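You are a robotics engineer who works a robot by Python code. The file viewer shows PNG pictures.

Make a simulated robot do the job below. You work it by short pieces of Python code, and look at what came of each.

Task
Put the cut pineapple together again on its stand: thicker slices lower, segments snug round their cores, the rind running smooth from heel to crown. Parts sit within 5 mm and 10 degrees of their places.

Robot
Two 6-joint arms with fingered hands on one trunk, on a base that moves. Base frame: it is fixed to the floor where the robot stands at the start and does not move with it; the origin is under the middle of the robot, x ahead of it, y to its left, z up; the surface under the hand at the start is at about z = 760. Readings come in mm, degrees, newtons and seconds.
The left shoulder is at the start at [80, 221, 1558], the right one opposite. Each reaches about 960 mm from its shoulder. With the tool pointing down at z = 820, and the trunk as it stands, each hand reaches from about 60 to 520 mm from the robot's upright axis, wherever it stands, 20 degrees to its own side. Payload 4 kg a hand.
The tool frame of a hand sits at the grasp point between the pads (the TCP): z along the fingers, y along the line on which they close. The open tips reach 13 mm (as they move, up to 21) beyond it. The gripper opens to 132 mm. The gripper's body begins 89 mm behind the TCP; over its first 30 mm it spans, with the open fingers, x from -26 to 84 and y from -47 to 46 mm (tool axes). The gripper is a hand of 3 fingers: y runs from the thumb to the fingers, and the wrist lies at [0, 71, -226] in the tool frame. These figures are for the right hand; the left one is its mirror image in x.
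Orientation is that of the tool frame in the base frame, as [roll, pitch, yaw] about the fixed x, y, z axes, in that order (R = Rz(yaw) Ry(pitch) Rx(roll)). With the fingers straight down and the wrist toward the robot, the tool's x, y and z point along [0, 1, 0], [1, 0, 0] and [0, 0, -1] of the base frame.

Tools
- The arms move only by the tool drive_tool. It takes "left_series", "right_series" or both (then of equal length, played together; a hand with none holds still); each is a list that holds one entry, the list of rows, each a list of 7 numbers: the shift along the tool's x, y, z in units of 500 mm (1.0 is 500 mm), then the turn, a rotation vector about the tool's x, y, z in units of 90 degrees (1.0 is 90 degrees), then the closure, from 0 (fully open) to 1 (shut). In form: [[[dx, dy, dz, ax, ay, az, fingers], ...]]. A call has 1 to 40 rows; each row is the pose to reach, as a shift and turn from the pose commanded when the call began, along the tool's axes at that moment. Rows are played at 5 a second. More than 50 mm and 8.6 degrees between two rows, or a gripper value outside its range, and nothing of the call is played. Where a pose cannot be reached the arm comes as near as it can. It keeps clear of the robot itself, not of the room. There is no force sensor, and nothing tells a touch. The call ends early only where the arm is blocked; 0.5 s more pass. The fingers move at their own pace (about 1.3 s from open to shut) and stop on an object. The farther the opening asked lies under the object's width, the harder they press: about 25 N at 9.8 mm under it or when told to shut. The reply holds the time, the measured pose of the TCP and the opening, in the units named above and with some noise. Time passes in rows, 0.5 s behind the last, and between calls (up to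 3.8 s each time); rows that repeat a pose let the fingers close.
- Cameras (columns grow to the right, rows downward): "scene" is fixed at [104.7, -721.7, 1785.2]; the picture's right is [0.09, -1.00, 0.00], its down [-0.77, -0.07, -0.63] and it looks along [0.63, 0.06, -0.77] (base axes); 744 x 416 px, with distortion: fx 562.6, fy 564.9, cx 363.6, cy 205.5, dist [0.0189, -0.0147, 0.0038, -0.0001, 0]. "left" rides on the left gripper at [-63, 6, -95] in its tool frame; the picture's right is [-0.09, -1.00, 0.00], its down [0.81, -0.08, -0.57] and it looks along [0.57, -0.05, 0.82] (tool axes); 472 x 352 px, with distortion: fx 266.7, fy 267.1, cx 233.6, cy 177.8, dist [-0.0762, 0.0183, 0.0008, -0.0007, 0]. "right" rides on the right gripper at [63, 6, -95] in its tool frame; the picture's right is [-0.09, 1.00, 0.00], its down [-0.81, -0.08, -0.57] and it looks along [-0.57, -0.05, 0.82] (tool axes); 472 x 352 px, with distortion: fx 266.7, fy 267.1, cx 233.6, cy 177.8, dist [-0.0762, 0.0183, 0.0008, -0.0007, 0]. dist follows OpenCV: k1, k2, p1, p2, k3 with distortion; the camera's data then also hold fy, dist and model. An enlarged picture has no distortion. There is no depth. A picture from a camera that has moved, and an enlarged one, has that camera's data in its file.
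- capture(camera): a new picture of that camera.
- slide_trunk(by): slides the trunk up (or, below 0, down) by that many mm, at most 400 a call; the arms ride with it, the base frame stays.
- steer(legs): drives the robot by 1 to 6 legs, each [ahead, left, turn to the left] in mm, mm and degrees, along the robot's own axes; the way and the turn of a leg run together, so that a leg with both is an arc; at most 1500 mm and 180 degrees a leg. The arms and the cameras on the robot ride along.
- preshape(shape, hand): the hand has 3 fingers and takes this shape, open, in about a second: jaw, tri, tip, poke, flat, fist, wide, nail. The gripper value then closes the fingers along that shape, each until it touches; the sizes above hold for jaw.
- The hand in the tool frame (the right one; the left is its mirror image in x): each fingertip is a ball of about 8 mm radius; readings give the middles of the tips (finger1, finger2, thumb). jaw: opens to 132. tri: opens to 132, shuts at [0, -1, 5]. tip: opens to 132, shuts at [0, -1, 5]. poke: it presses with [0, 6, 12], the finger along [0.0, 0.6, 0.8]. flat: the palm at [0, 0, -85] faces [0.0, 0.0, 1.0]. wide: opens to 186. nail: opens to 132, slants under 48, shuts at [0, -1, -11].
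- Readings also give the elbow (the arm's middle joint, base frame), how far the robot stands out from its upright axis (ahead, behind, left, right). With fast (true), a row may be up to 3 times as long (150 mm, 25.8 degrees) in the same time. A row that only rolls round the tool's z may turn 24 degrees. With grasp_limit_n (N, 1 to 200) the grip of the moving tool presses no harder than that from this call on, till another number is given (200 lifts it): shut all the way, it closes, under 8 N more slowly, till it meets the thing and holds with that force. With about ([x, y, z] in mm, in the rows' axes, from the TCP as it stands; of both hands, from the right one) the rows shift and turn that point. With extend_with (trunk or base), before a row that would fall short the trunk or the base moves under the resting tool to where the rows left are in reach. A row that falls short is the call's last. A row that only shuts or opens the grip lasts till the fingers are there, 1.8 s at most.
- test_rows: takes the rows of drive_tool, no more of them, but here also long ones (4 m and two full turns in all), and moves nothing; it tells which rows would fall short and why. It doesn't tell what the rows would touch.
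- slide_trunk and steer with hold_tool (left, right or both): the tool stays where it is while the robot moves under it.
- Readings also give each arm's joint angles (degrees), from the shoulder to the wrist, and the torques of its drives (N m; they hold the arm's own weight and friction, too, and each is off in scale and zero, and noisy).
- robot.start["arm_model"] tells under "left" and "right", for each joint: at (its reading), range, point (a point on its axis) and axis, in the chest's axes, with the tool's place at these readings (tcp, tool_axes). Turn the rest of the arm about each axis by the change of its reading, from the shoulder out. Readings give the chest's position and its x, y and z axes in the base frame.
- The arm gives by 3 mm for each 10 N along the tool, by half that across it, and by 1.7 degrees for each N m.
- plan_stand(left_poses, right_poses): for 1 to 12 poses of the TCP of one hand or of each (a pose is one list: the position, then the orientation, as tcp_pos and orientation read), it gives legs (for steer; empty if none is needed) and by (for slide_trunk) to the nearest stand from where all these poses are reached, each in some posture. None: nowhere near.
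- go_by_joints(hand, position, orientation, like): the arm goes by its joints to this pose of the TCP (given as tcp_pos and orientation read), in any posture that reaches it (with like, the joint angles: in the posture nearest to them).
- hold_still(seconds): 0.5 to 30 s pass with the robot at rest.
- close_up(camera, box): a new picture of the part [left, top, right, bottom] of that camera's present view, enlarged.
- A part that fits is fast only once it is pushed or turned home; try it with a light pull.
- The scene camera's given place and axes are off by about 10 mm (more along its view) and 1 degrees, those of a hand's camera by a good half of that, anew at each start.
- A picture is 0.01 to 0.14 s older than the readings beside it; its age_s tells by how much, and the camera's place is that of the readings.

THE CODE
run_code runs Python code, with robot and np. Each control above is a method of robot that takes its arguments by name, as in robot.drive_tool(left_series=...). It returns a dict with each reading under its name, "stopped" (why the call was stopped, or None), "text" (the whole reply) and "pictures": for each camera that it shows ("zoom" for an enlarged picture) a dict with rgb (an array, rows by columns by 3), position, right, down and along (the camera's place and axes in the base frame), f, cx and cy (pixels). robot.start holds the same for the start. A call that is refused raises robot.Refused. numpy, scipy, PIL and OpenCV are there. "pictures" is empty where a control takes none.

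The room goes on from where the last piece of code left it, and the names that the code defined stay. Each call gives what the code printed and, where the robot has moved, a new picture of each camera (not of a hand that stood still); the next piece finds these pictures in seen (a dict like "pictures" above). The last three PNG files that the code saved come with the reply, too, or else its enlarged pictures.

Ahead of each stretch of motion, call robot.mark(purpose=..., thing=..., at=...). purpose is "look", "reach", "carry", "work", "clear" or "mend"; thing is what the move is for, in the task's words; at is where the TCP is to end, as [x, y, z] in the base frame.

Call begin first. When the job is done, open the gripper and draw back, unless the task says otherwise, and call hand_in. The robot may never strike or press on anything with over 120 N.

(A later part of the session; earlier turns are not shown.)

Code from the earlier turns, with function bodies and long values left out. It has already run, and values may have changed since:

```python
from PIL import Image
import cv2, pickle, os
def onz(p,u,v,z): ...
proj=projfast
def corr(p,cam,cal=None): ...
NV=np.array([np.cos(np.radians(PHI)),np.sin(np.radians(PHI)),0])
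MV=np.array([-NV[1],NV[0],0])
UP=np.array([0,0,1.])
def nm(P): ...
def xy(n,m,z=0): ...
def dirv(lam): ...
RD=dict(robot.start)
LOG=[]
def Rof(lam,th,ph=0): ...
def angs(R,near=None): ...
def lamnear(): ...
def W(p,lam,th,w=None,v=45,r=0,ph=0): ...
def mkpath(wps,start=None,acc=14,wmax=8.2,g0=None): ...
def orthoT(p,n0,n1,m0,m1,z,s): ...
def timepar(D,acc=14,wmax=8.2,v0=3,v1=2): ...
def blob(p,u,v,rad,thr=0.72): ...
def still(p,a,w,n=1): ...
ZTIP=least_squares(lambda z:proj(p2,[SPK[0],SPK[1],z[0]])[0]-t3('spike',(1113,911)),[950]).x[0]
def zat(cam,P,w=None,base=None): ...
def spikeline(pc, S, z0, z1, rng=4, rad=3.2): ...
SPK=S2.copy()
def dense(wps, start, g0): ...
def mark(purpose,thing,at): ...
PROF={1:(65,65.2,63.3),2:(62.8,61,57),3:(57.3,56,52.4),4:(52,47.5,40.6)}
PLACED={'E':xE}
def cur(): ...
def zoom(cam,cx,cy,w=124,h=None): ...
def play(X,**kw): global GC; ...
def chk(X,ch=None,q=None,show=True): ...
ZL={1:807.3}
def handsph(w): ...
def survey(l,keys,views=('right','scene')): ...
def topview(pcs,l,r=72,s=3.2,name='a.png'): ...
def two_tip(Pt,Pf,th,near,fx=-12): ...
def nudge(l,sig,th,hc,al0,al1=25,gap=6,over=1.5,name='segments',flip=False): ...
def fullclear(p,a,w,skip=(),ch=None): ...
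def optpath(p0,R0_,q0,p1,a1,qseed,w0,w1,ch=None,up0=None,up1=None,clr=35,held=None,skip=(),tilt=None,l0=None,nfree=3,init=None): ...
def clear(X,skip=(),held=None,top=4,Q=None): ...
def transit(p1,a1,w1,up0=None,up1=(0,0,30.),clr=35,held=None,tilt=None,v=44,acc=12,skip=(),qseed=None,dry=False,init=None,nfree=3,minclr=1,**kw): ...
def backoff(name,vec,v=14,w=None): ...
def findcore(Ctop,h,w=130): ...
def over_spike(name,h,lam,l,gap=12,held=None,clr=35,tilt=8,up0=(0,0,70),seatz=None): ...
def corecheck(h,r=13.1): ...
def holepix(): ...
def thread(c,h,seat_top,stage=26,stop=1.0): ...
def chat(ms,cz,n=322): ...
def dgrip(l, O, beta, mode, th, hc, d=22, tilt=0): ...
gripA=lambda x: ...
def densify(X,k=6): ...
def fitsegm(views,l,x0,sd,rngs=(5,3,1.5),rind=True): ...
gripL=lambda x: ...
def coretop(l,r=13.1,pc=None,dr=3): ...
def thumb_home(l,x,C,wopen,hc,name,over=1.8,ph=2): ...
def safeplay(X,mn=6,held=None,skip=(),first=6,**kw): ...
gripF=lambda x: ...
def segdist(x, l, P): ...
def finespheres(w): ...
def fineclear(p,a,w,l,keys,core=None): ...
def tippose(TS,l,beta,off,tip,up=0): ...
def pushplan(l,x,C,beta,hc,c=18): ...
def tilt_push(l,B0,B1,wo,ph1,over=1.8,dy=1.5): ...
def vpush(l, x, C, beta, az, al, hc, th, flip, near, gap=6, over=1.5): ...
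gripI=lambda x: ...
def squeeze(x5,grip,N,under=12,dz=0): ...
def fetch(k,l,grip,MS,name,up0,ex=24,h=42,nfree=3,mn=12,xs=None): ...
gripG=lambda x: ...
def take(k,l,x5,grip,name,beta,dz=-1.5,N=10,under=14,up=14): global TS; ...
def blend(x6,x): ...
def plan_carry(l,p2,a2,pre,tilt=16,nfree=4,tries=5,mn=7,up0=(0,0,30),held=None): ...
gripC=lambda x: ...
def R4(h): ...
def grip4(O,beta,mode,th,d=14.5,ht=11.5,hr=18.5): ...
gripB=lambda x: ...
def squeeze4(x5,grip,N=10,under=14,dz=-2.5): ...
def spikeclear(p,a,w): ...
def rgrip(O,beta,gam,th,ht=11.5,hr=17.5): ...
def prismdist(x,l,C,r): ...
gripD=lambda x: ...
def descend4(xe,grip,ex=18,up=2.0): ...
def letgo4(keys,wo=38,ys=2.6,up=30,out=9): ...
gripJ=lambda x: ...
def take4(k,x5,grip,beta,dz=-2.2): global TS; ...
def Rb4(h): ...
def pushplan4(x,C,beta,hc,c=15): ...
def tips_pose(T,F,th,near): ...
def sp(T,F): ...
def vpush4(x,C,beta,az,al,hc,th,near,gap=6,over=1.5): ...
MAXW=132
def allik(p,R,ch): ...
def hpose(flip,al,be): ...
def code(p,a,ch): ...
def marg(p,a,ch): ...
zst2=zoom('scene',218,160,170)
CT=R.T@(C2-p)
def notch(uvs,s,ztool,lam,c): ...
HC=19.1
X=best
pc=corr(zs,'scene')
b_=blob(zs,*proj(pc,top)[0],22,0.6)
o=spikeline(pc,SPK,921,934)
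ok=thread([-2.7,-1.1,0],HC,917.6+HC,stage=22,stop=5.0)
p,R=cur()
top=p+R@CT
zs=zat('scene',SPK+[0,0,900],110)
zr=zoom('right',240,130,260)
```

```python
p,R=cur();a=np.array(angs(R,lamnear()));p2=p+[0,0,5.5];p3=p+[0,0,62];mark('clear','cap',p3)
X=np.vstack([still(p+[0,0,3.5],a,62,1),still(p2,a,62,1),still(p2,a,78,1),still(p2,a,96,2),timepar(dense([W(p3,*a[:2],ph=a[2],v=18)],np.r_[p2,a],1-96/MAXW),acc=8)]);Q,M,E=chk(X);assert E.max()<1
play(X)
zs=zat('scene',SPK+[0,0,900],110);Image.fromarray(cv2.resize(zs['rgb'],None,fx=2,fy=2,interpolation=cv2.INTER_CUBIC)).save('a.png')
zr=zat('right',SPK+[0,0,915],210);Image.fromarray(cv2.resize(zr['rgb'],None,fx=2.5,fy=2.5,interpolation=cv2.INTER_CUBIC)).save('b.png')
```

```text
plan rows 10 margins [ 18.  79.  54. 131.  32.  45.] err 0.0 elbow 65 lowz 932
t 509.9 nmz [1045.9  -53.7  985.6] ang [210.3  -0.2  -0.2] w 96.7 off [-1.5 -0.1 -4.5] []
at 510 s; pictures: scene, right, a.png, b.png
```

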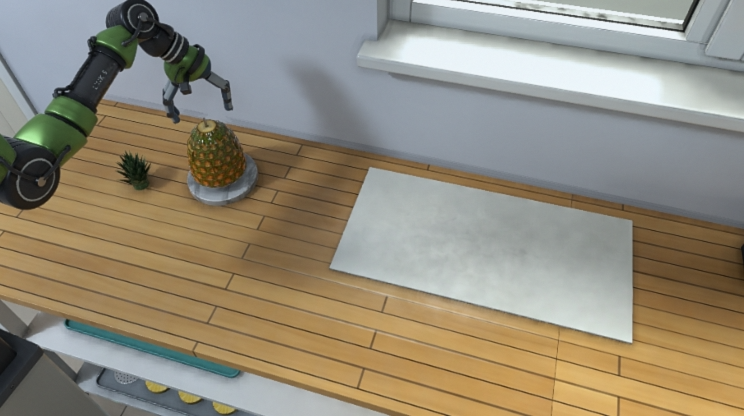

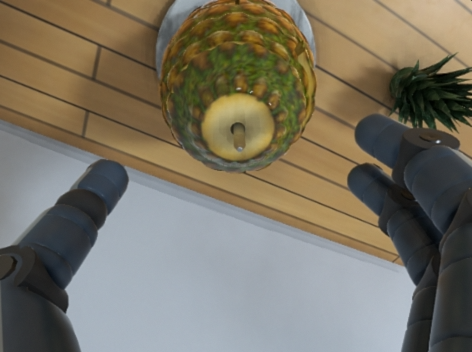

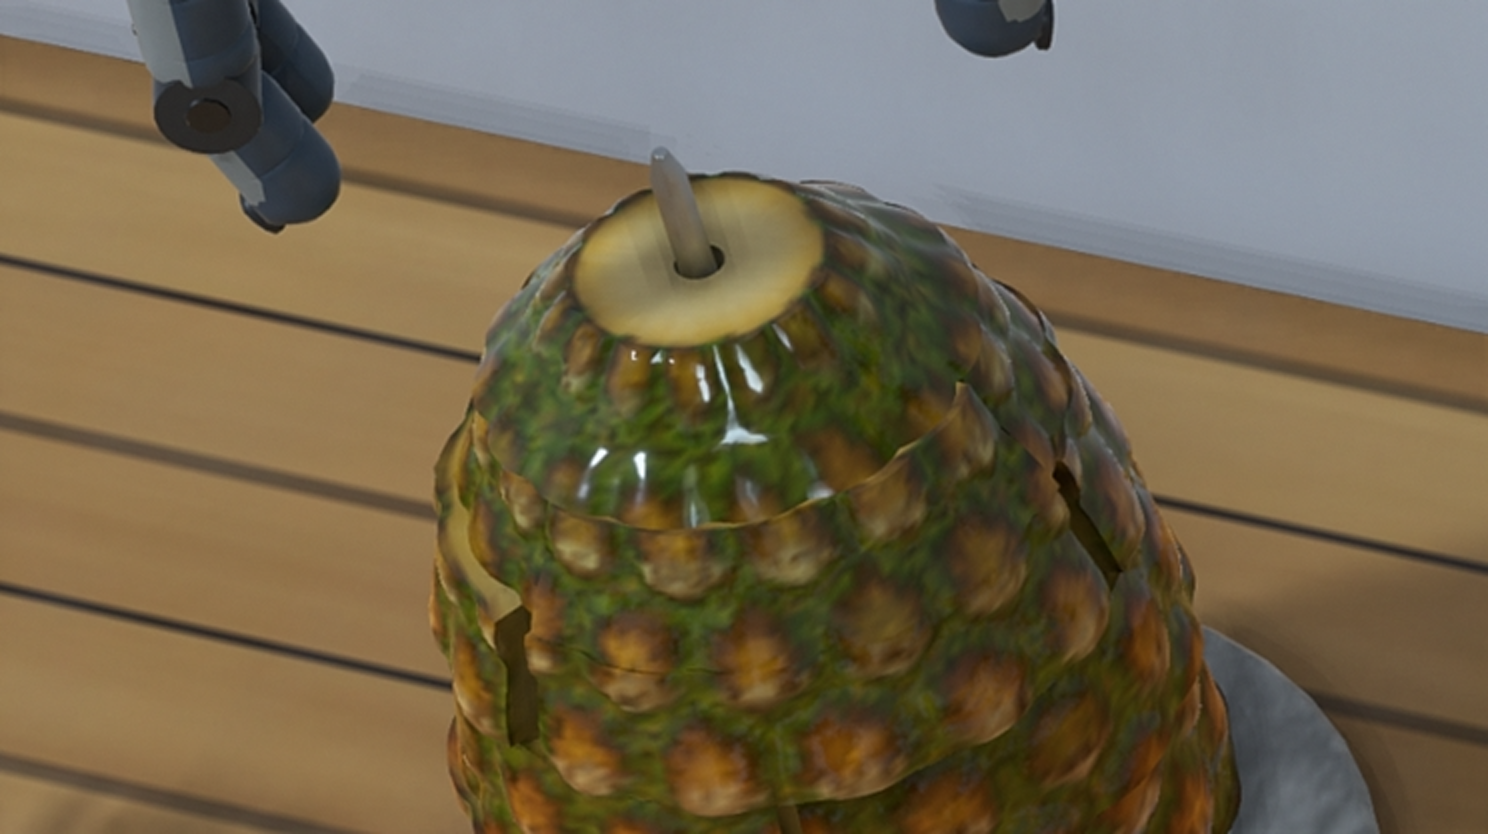

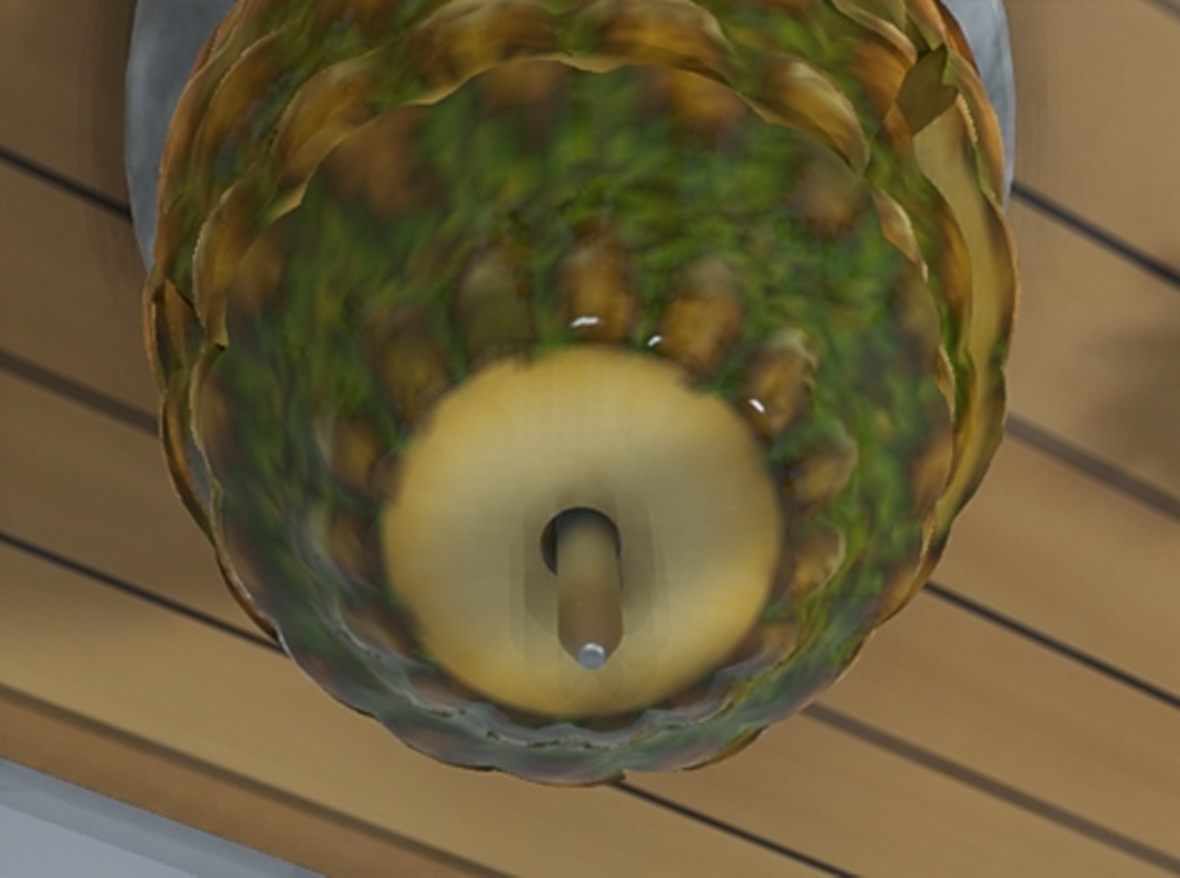

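```python
znow=zoom('scene',218,160,170)
def crop(z,box=(220,20,560,360),s=2.6): return cv2.resize(z['rgb'][box[1]:box[3],box[0]:box[2]],None,fx=s,fy=s,interpolation=cv2.INTER_CUBIC)
A_=crop(zst2);B_=crop(znow)
Image.fromarray(np.clip(np.hstack([A_,B_])*1.3,0,255).astype(np.uint8)).save('a.png')
ga=cv2.cvtColor(zst2['rgb'],cv2.COLOR_RGB2GRAY);gb=cv2.cvtColor(znow['rgb'],cv2.COLOR_RGB2GRAY)
D=np.dstack([cv2.equalizeHist(ga),cv2.equalizeHist(gb),cv2.equalizeHist(gb)]);Image.fromarray(crop({'rgb':D},s=3)).save('b.png')
```

```text
at 510 s; pictures: a.png, b.png
```

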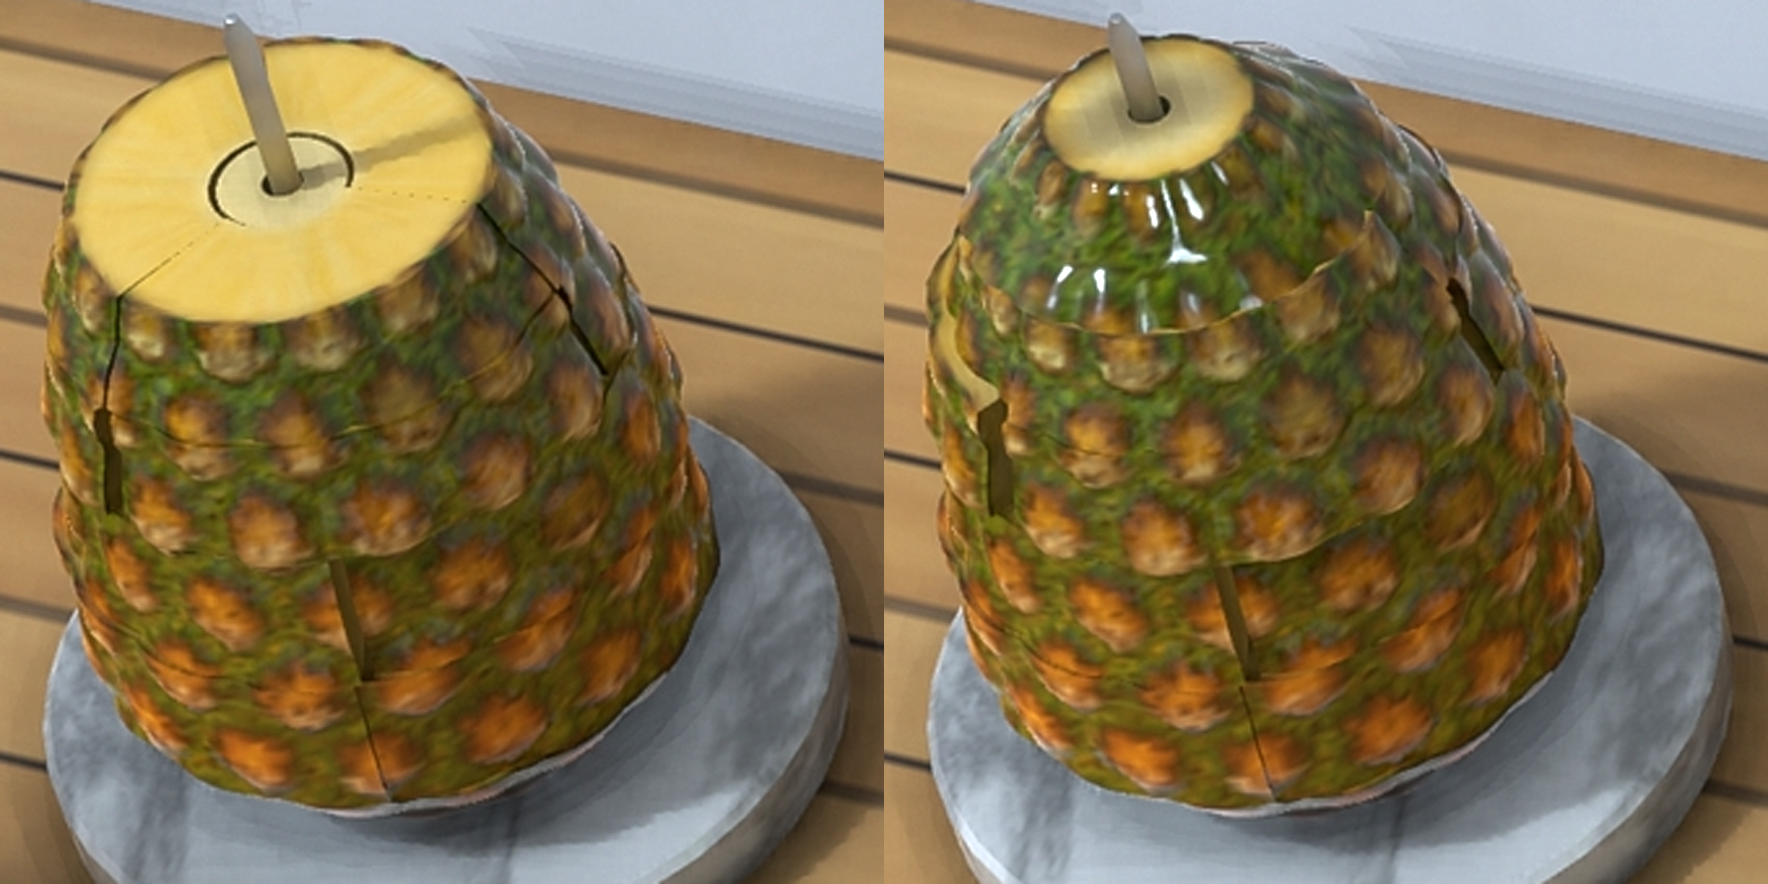

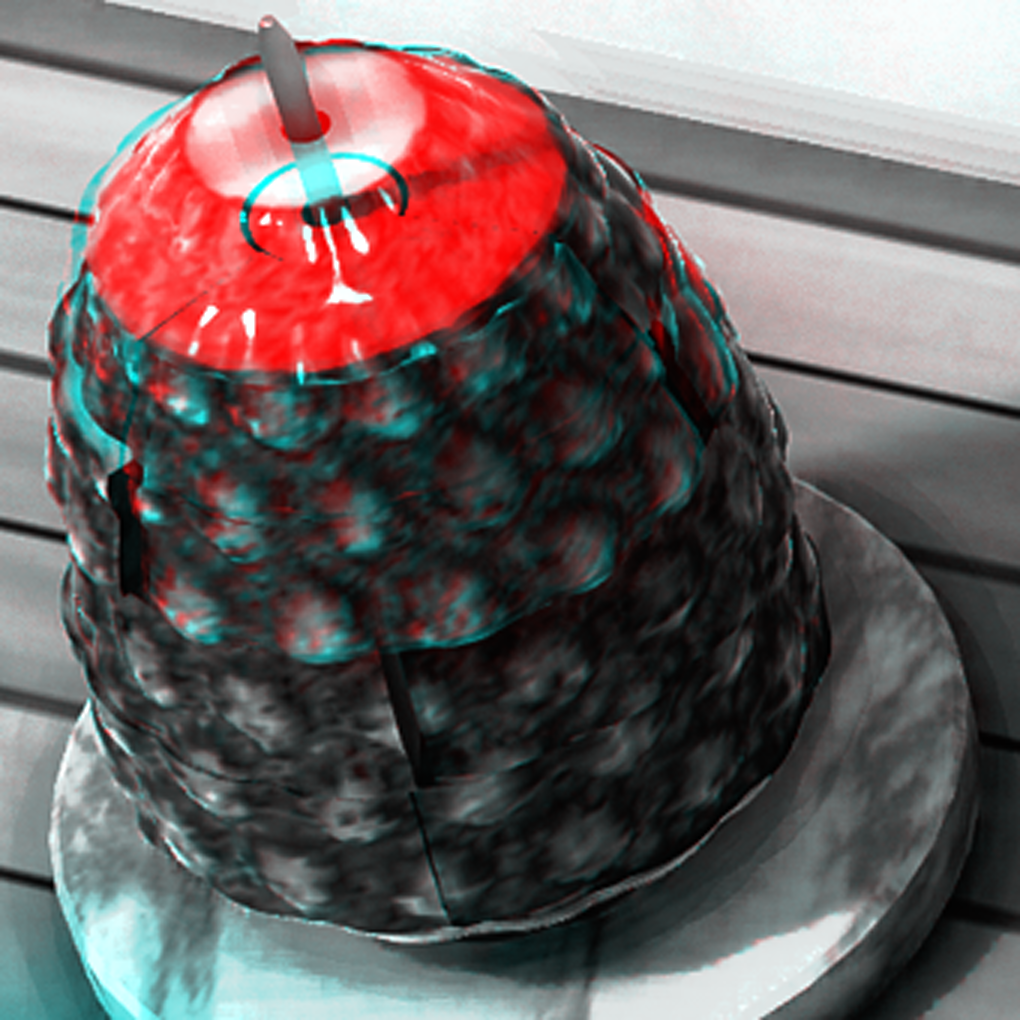

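```python
print(PROF,ZL)
for k,x in PLACED.items():
    e=x[:3]-SPK;print(k,'top %.1f beta %.1f out %.1f side %.1f'%(x[2],x[3]%360,e@dirv(x[3]),e@dirv(x[3]+90)))
zr=corr(zat('right',SPK+[0,0,900],200),'right');zs=corr(zat('scene',SPK+[0,0,885],110),'scene')
c=nm(SPK+[0.7,-0.3,0]);ims=[]
for pc in (zr,zs):
    r_=66;s=6.5;im,_=orthoT(pc,c[0]-r_,c[0]+r_,c[1]-r_,c[1]+r_,895.5,s);im=np.clip(im*1.4,0,255).astype(np.uint8)
    cv2.circle(im,(int(r_*s*16),int(r_*s*16)),int(PROF[3][2]*s*16),(255,0,0),1,cv2.LINE_AA,4)
    ims.append(im[:int(2*r_*s),:int(2*r_*s)])
Image.fromarray(np.hstack(ims)).save('a.png')
```

```text
{1: (65, 65.2, 63.3), 2: (62.8, 61, 57), 3: (57.3, 56, 52.4), 4: (52, 47.5, 40.6)} {1: 807.3, 2: 840.3, 3: 869.8, 4: 895.5, 5: 917.5}
E top 840.2 beta 26.4 out -0.5 side -0.2
K top 840.3 beta 268.2 out -0.3 side -1.6
H top 840.3 beta 145.2 out 1.2 side 1.0
A top 869.9 beta 23.1 out 0.0 side 1.7
L top 869.3 beta 145.1 out -0.2 side -0.3
F top 870.0 beta 263.7 out 0.4 side 3.7
I top 896.0 beta 219.3 out -2.2 side 0.4
G top 895.5 beta 335.1 out 1.7 side 1.4
C top 895.2 beta 94.0 out 0.5 side 1.9
B top 917.5 beta 334.7 out 2.8 side 2.7
D top 917.5 beta 214.5 out -2.0 side -0.6
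J top 917.9 beta 98.5 out 0.2 side -2.5
at 510 s; pictures: a.png
```

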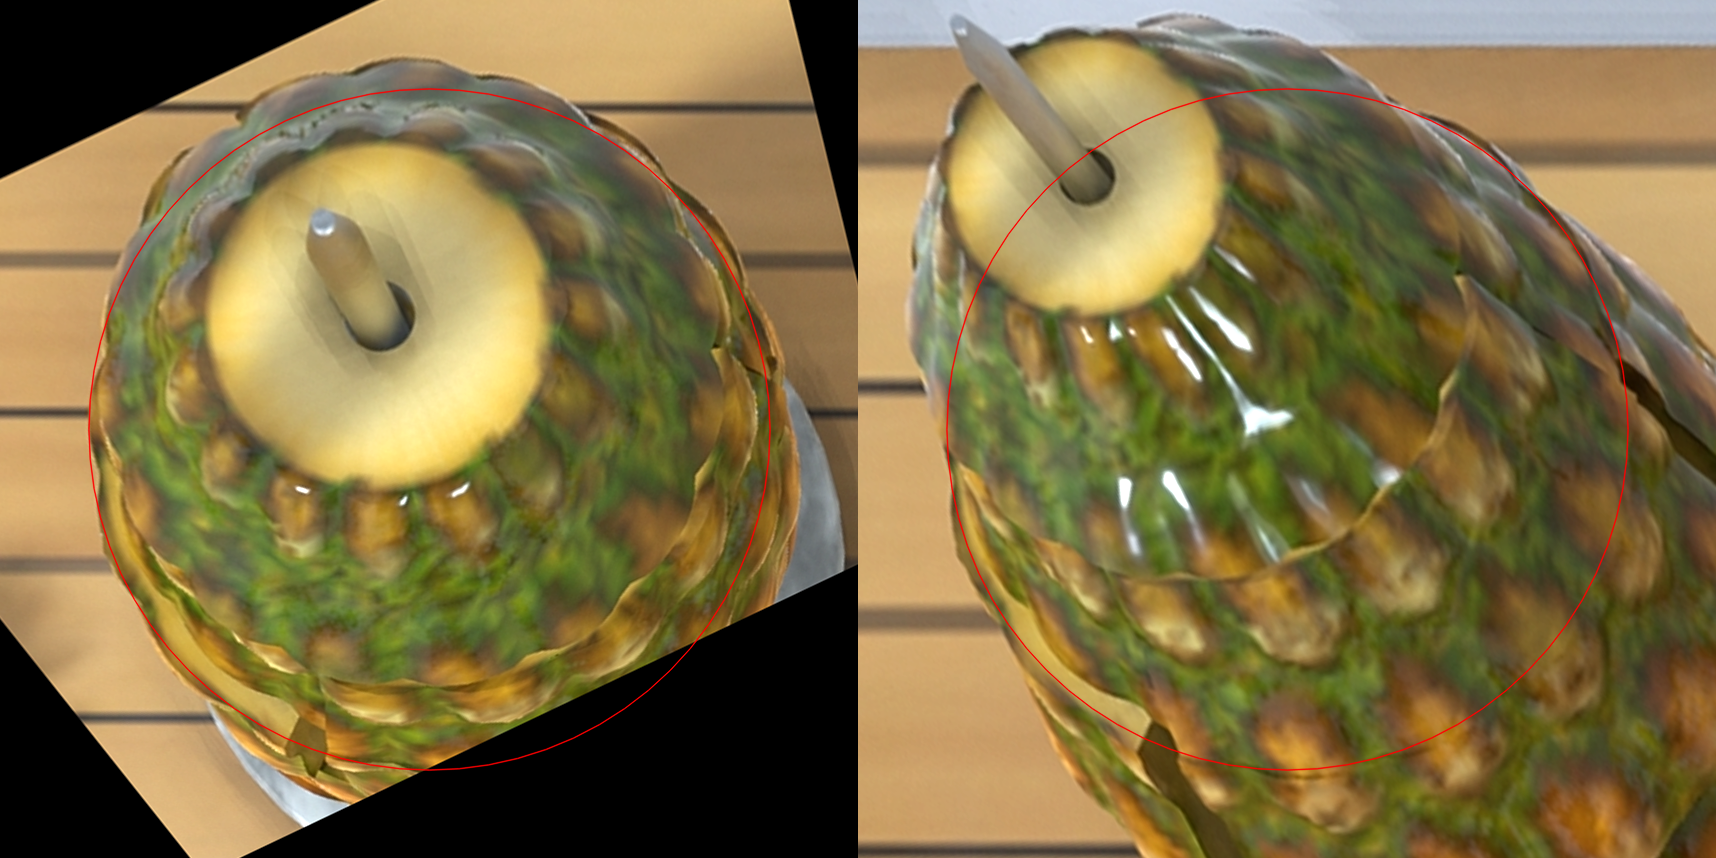

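```python
c=nm(SPK+[0.7,-0.3,0]);ims=[]
zr=corr(zat('right',SPK+[0,0,905],230),'right')
for pc,z_,rr in ((corr(zst2,'scene'),917.6,40.6),(zs,917.6,40.6),(zr,917.6,40.6)):
    r_=56;s=5.5;im,_=orthoT(pc,c[0]-r_,c[0]+r_,c[1]-r_,c[1]+r_,z_,s);im=np.clip(im*1.3,0,255).astype(np.uint8)
    for q_ in (rr,13.1,3): cv2.circle(im,(int(r_*s*16),int(r_*s*16)),int(q_*s*16),(255,0,0),1,cv2.LINE_AA,4)
    ims.append(im[:int(2*r_*s),:int(2*r_*s)])
Image.fromarray(np.hstack(ims)).save('a.png')
# optical flow of rind points
pa=corr(zst2,'scene');ga=cv2.cvtColor(zst2['rgb'],cv2.COLOR_RGB2GRAY).astype(np.float32);gb=cv2.cvtColor(znow['rgb'],cv2.COLOR_RGB2GRAY).astype(np.float32)
Ua=cv2.resize(zst2['rgb'],None,fx=4,fy=4,interpolation=cv2.INTER_CUBIC);Ub=cv2.resize(znow['rgb'],None,fx=4,fy=4,interpolation=cv2.INTER_CUBIC)
for l,z_,rr in ((4,906,47.5),(3,883,56),(2,855,61)):
    s=''
    for az in (120,138,175,215,250,290,305):
        P=SPK+dirv(az)*rr+[0,0,z_];uv=(proj(pa,P)[0]+.5)*4;x,y=int(uv[0]),int(uv[1]);h=26 if 150<az<280 else 18
        T=Ua[y-h:y+h,x-h:x+h];S=Ub[y-h-32:y+h+32,x-h-32:x+h+32];m_=cv2.matchTemplate(S,T,cv2.TM_CCOEFF_NORMED);_,mx,_,loc=cv2.minMaxLoc(m_);d=(np.array(loc)-32)/4
        q=onz(pa,*(proj(pa,P)[0]+d),z_)-P;s+=' %d:(%.1f,%.1f|%.2f)'%(az,q@NV,q@MV,mx)
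    print(l,s)
```

```text
4  120:(0.5,-4.4|0.84) 138:(4.2,-1.5|0.67) 175:(-1.8,-4.6|0.90) 215:(-1.6,-4.8|0.81) 250:(-1.4,-4.5|0.97) 290:(-0.0,-0.6|0.97) 305:(-0.2,-0.5|0.96)
3  120:(-0.3,0.4|0.93) 138:(-0.6,0.1|0.97) 175:(-1.5,-2.6|0.95) 215:(-1.0,-2.5|0.85) 250:(-0.7,-2.1|0.92) 290:(1.5,-1.8|0.96) 305:(1.8,-0.9|0.97)
2  120:(0.1,0.5|0.98) 138:(-0.1,0.4|0.95) 175:(-0.2,0.0|0.99) 215:(-0.1,-0.5|0.94) 250:(0.1,-0.4|0.99) 290:(0.2,-0.0|0.94) 305:(0.0,-0.1|0.98)
at 510 s; pictures: a.png
```

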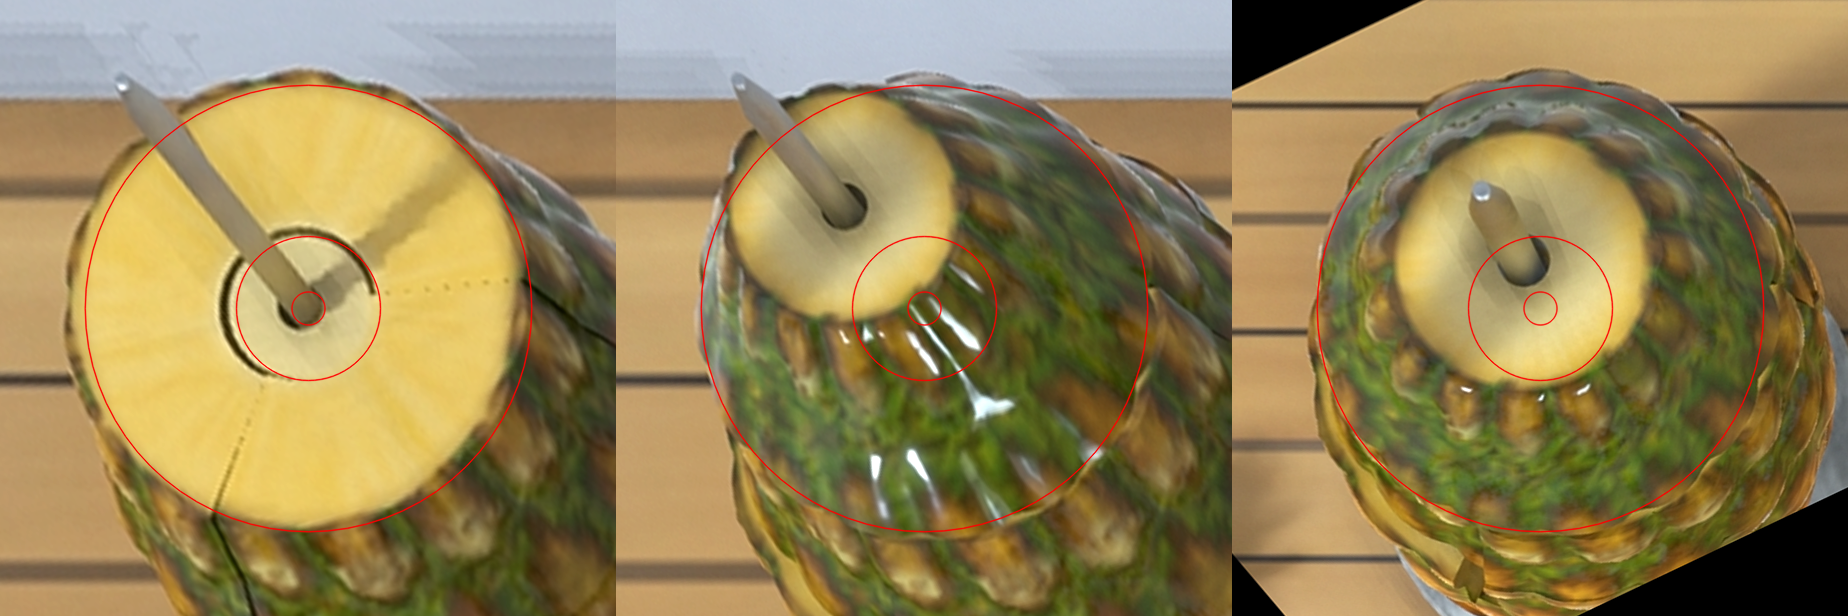

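```python
CS=SPK+[0.7,-0.3,0]
PZ=np.array([781,807,825,840,855,870,883,895.5,906,917.6,927,936.7]);PR=np.array([55,65,65.2,63.3,61,57.3,56,52.6,47.7,41.3,32,20])
PF=np.array([(np.interp(z_,PZ,PR),z_) for z_ in np.arange(781,936.8,0.5)]+[(r_,936.7) for r_ in np.arange(0,20,0.5)]+[(3,z_) for z_ in np.arange(937,962,0.5)])
def fruitclear(X,off=(0,0),top=3):
    best={}
    for i,s in enumerate(X):
        S=handsph((1-s[6])*MAXW);C=s[:3]+S[:,:3]@Rof(*s[3:6]).T;rr=np.hypot(*(C-CS-xy(*off)*[1,1,0])[:,:2].T)
        d=np.hypot(rr[:,None]-PF[:,0],C[:,2:3]-PF[:,1]).min(1);ins=(C[:,2]<936.7)&(rr<np.interp(C[:,2],PZ,PR));d=np.where(ins,-d,d)-S[:,3]
        for j in range(len(d)):
            if j not in best or d[j]<best[j][0]: best[j]=(round(float(d[j]),1),i)
    b=sorted(best.items(),key=lambda kv:kv[1][0]);print('   fruit',b[:top]);return b[0][1][0]
print(Rb4(12))
wq=96;lamq=210;Rq=Rof(lamq,0);tip=np.array([0,-(wq/2+8.8),4.3])
Tend=CS*[1,1,0]+dirv(254)*Rb4(12)+UP*907.5+xy(0,-0.3)*[1,1,0];Tst=Tend-dirv(85)*10
pe=Tend-Rq@tip;ps_=Tst-Rq@tip
X1=mkpath([W(ps_+[0,0,34]-dirv(85)*3,lamq,0,v=22,r=22),W(ps_,lamq,0,v=10)],acc=8)
X2=mkpath([W(pe,lamq,0,v=2.5)],start=X1[-1,:6],acc=3)
Q,M,E=chk(np.vstack([X1,X2]));assert E.max()<1
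assert fruitclear(densify(X1),(0,-3))>2;fruitclear(X2[-1:],(0,0),4)
def flow(za_,zb_,spec=((4,906,47.5),(3,883,56),(5,926,33))):
    pa=corr(za_,'scene');Ua=cv2.resize(za_['rgb'],None,fx=4,fy=4,interpolation=cv2.INTER_CUBIC);Ub=cv2.resize(zb_['rgb'],None,fx=4,fy=4,interpolation=cv2.INTER_CUBIC)
    for l,z_,rr in spec:
        s=''
        for az in (120,138,175,195,215,250,290,305):
            P=SPK+dirv(az)*rr+[0,0,z_];uv=(proj(pa,P)[0]+.5)*4;x,y=int(uv[0]),int(uv[1]);h=26 if 150<az<280 else 18
            T=Ua[y-h:y+h,x-h:x+h];S=Ub[y-h-36:y+h+36,x-h-36:x+h+36];m_=cv2.matchTemplate(S,T,cv2.TM_CCOEFF_NORMED);_,mx,_,loc=cv2.minMaxLoc(m_);d=(np.array(loc)-36)/4
            q=onz(pa,*(proj(pa,P)[0]+d),z_)-P;s+=' %d:(%.1f,%.1f|%.2f)'%(az,q@NV,q@MV,mx)
        print(l,s)
mark('mend','top slice',pe)
play(np.vstack([X1,X2]));print(RD['right_fingertips'])
zn2=zoom('scene',218,160,170);flow(znow,zn2)
Image.fromarray(np.clip(np.hstack([crop(znow),crop(zn2)])*1.3,0,255).astype(np.uint8)).save('a.png')
```

```text
55.57272727272727
plan rows 13 margins [ 15.  71.  52. 131.  33.  45.] err 0.0 elbow 61 lowz 912
   fruit [(12, (5.0, 48)), (13, (9.8, 48)), (14, (13.6, 48))]
   fruit [(12, (-1.3, 0)), (13, (3.7, 0)), (14, (7.6, 0)), (15, (17.6, 0))]
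t 512.9 nmz [1002.7  -54.9  913. ] ang [209.9   0.2   0. ] w 96.8 off [0.1 0.7 1.2] []
[[11.4, 55.8, 5.9], [-11.9, 55.7, 6.2], [-0.2, -57.1, 4.1]]
4  120:(-0.2,0.0|0.98) 138:(0.1,0.2|0.92) 175:(5.0,-2.1|0.49) 195:(0.1,1.0|0.96) 215:(0.6,1.1|0.99) 250:(-2.7,3.7|0.49) 290:(-0.9,-1.6|0.61) 305:(-1.9,-3.1|0.73)
3  120:(-0.2,-0.1|0.91) 138:(0.1,0.2|0.87) 175:(-0.2,-0.1|0.96) 195:(-0.0,-0.0|1.00) 215:(-0.0,-0.0|0.99) 250:(-0.0,0.0|0.91) 290:(0.0,-0.1|0.99) 305:(-0.3,-0.4|0.95)
5  120:(0.1,0.2|0.98) 138:(0.1,0.2|0.95) 175:(-0.1,0.2|0.98) 195:(-0.1,0.2|0.81) 215:(-0.1,0.2|1.00) 250:(-0.2,0.2|0.84) 290:(2.6,4.7|0.44) 305:(-5.5,-5.3|0.70)
at 513 s; pictures: scene, right, a.png
```

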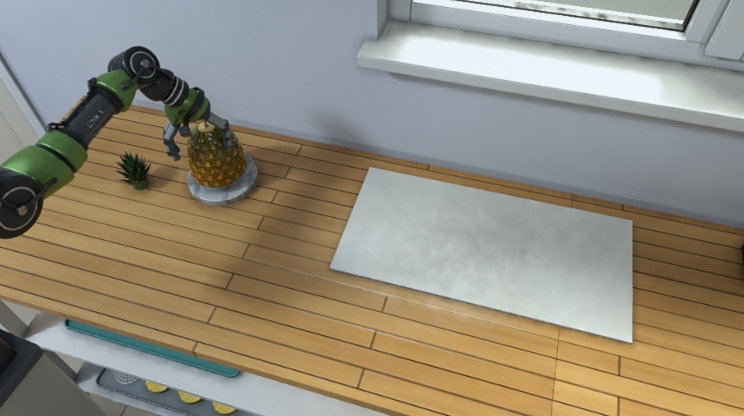

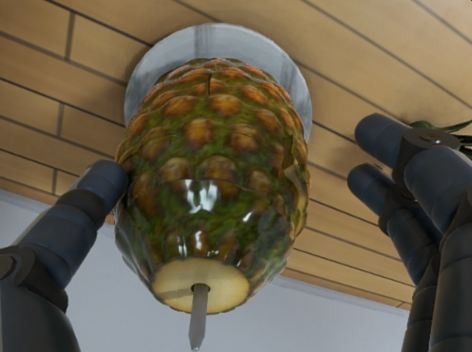

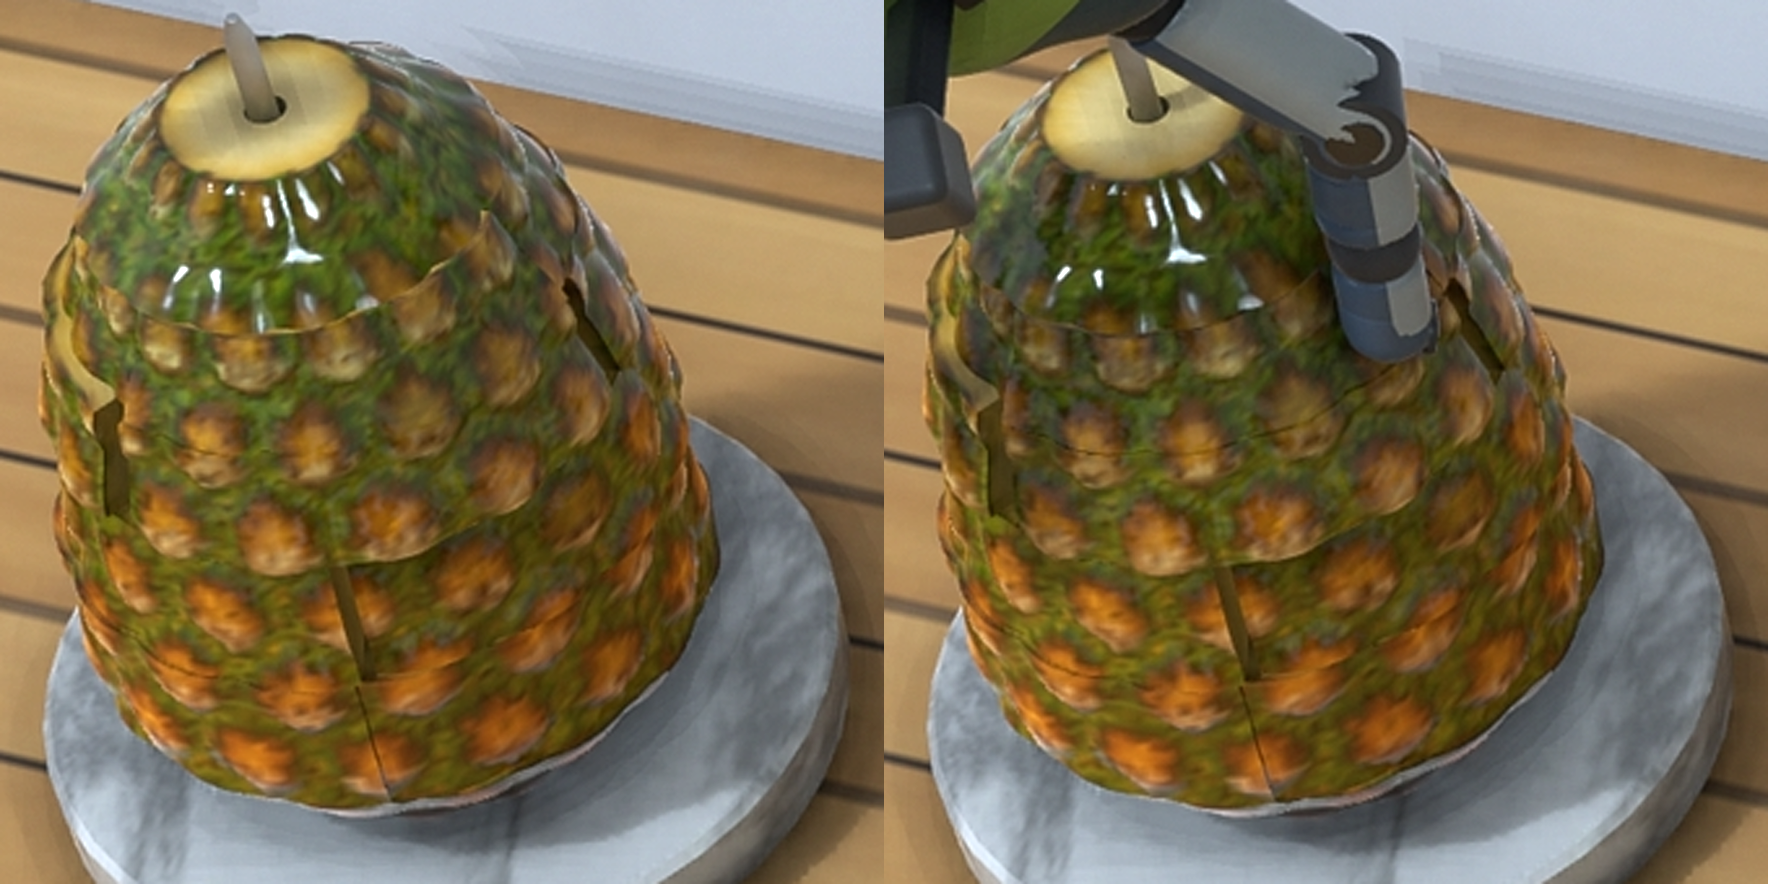

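```python
p,R=cur();a=angs(R,lamnear());q=p+dirv(92)*2.5-[0,0,0.5];mark('mend','top slice',q)
play(mkpath([W(q,*a[:2],ph=a[2],v=1.5)],acc=3));print(RD['right_fingertips'])
zn3=zoom('scene',218,160,170);flow(znow,zn3)
Image.fromarray(np.clip(np.hstack([crop(znow),crop(zn3)])*1.3,0,255).astype(np.uint8)).save('a.png')
zr=zat('right',SPK+[0,0,890],250);Image.fromarray(np.clip(cv2.resize(zr['rgb'],None,fx=2.5,fy=2.5,interpolation=cv2.INTER_CUBIC)*1.5,0,255).astype(np.uint8)).save('b.png')
```

```text
t 513.8 nmz [1003.   -52.2  912.8] ang [209.9   0.2   0. ] w 96.9 off [0.4 0.1 0.3] []
[[11.4, 55.8, 5.9], [-11.9, 55.7, 6.2], [-0.2, -57.1, 4.1]]
4  120:(-0.6,0.2|0.95) 138:(0.5,1.0|0.92) 175:(5.0,-1.8|0.56) 195:(0.2,1.4|0.96) 215:(1.0,1.6|0.99) 250:(-6.0,2.1|0.23) 290:(0.4,0.0|0.92) 305:(0.4,0.0|0.89)
3  120:(-0.5,-0.1|0.90) 138:(0.3,0.4|0.85) 175:(-0.3,-0.3|0.93) 195:(-0.0,-0.0|0.99) 215:(0.1,0.2|0.98) 250:(0.3,0.3|0.87) 290:(0.3,0.2|0.99) 305:(0.2,0.1|0.99)
5  120:(0.2,0.6|0.98) 138:(0.2,0.5|0.97) 175:(0.2,0.5|0.98) 195:(0.2,0.5|0.77) 215:(0.2,0.5|0.99) 250:(0.2,0.7|0.82) 290:(1.8,6.0|0.39) 305:(-0.3,-5.3|0.70)
at 514 s; pictures: scene, a.png, b.png
```

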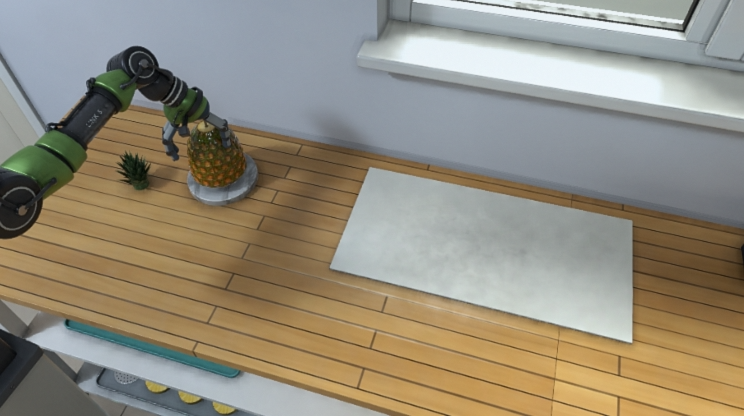

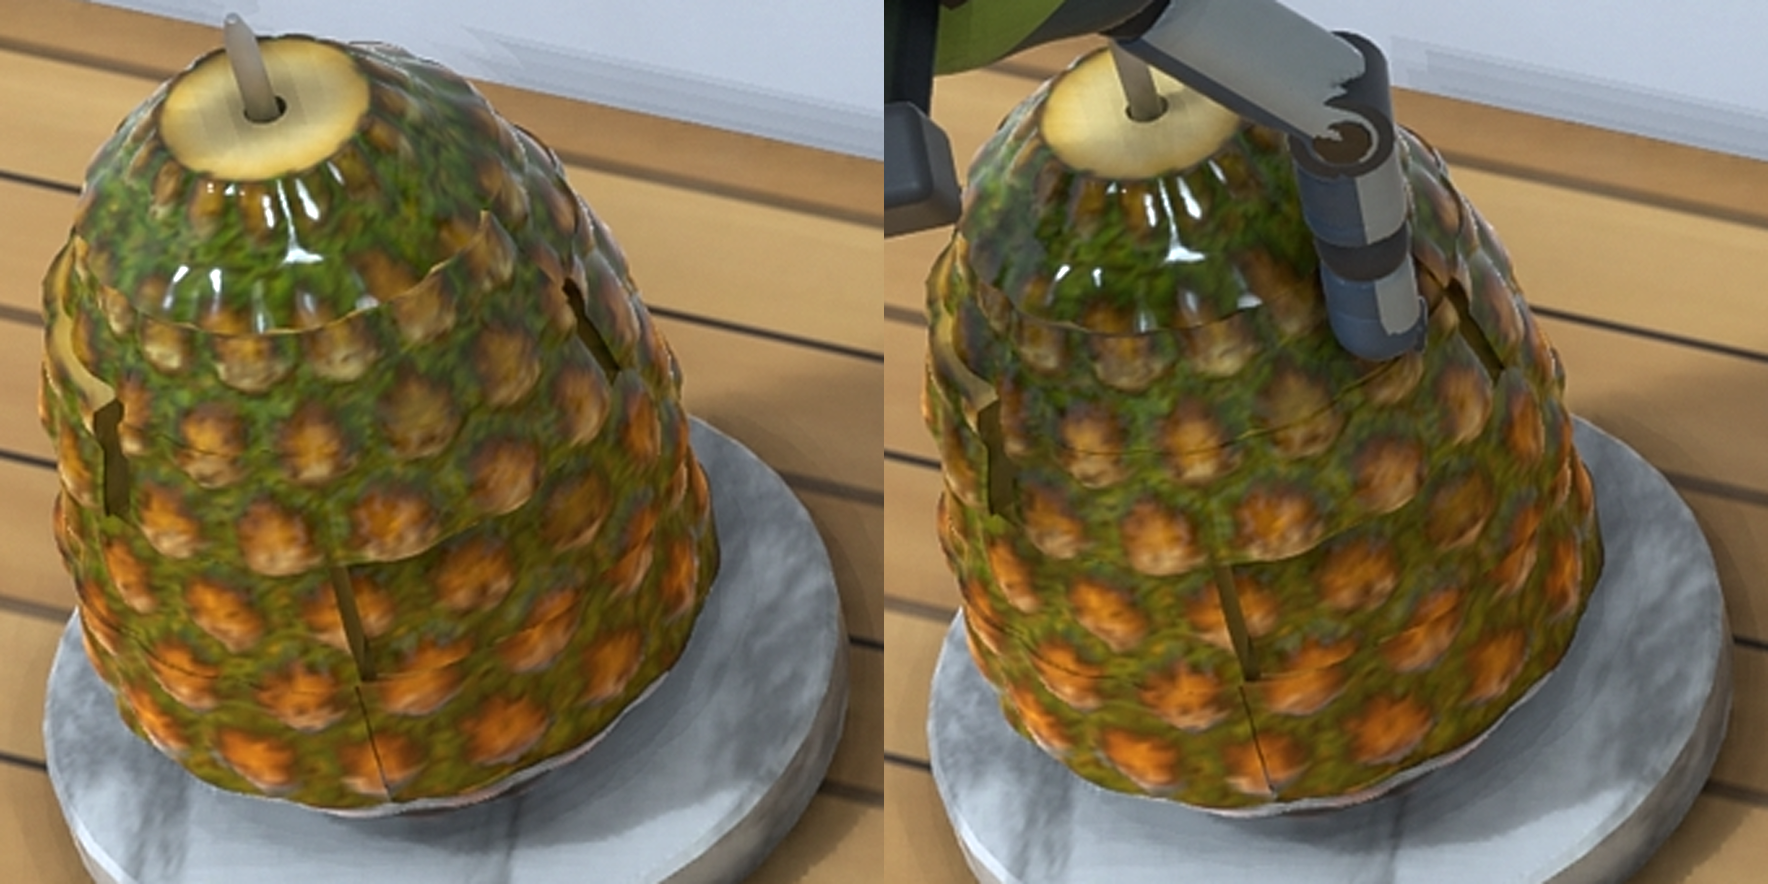

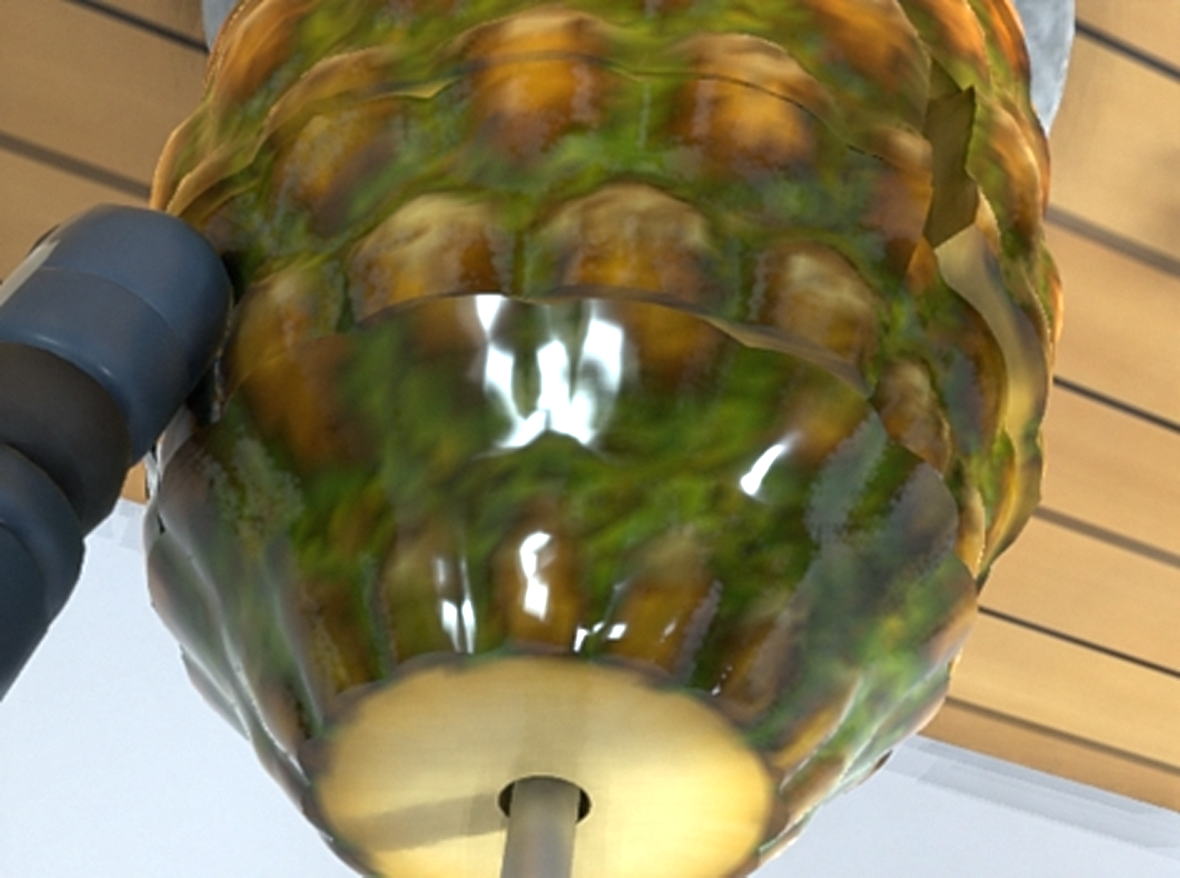

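```python
p,R=cur();a=angs(R,lamnear());G=CS*[1,1,0]+UP*889.7;aq=np.array([223.,0,0])
X1=mkpath([W(p-dirv(92)*2,210,0,w=120,v=12),W(G+[0,0,20]+dirv(200)*8,219,0,w=130,v=14,r=10),W(G,223,0,w=130,v=10)],acc=8)
X2=np.vstack([still(G,aq,120,1),still(G,aq,112,1),still(G,aq,100,3)])
Q,M,E=chk(np.vstack([X1,X2]));assert E.max()<1
D_=densify(X1);cl=fruitclear(D_[len(D_)//5:],(0,0),4);fruitclear(X2[1:2],(0,0),6);clear(X1,Q=Q[:len(X1)],skip=('stack','stack2','stack3'))
assert cl>1.5
mark('mend','third slice',G)
play(np.vstack([X1,X2]),grasp_limit_n=9);print(RD['right_fingertips'])
zn4=zoom('scene',218,160,170);flow(znow,zn4,((4,906,47.5),(3,883,56),(2,855,61)))
Image.fromarray(np.clip(np.hstack([crop(znow),crop(zn4)])*1.3,0,255).astype(np.uint8)).save('a.png')
```

```text
plan rows 12 margins [ 16.  71.  56. 131.  42.  41.] err 0.1 elbow 63 lowz 890
   fruit [(12, (1.5, 0)), (13, (5.8, 0)), (14, (8.8, 34)), (0, (9.7, 34))]
   fruit [(12, (-0.2, 0)), (0, (0.9, 0)), (6, (0.9, 0)), (13, (1.5, 0)), (1, (2.6, 0)), (7, (2.6, 0))]
   clear spike:12@6/20 crown:68@6/6 stand:95@6/0 table:113@6/0
Traceback (most recent call last):
  File "code256", line 6, in <module>
    assert cl>1.5
           ^^^^^^
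AssertionError
at 514 s; pictures: none, as the robot has not moved
```

```python
assert fruitclear(D_[len(D_)//3:],(0,0),4)>4
mark('mend','third slice',G)
play(np.vstack([X1,X2]),grasp_limit_n=9);print(RD['right_fingertips'])
zn4=zoom('scene',218,160,170);flow(znow,zn4,((4,906,47.5),(3,883,56),(2,855,61)))
Image.fromarray(np.clip(np.hstack([crop(znow),crop(zn4)])*1.3,0,255).astype(np.uint8)).save('a.png')
```

```text
fruit [(12, (4.6, 2)), (13, (7.9, 2)), (14, (8.8, 28)), (0, (9.7, 28))]
t 518.6 nmz [1047.   -50.9  889.1] ang [223.   -0.3  -0.1] w 99.9 off [ 0.6  0.1 -0.6] []
[[12.8, 58.8, 4.1], [-12.0, 59.3, 4.8], [0.0, -60.4, 4.2]]
4  120:(-5.6,-4.6|0.59) 138:(-1.3,1.8|0.82) 175:(-0.7,1.3|0.96) 195:(-0.4,1.5|0.99) 215:(-0.3,1.6|0.99) 250:(-0.1,1.8|0.97) 290:(5.2,6.4|0.51) 305:(-1.0,1.4|0.93)
3  120:(1.8,3.8|0.77) 138:(-6.2,-1.9|0.32) 175:(-0.5,0.6|0.99) 195:(-0.9,0.5|0.98) 215:(-1.0,0.3|0.95) 250:(-1.5,0.1|0.92) 290:(-7.1,0.5|0.91) 305:(-3.9,-4.2|0.71)
2  120:(-3.5,0.2|0.50) 138:(-0.2,-0.6|0.93) 175:(0.3,-0.4|1.00) 195:(0.5,-0.5|0.98) 215:(-1.1,0.7|0.98) 250:(-1.3,0.5|0.98) 290:(-0.9,0.6|0.88) 305:(-0.8,0.7|0.95)
at 519 s; pictures: scene, right, a.png
```

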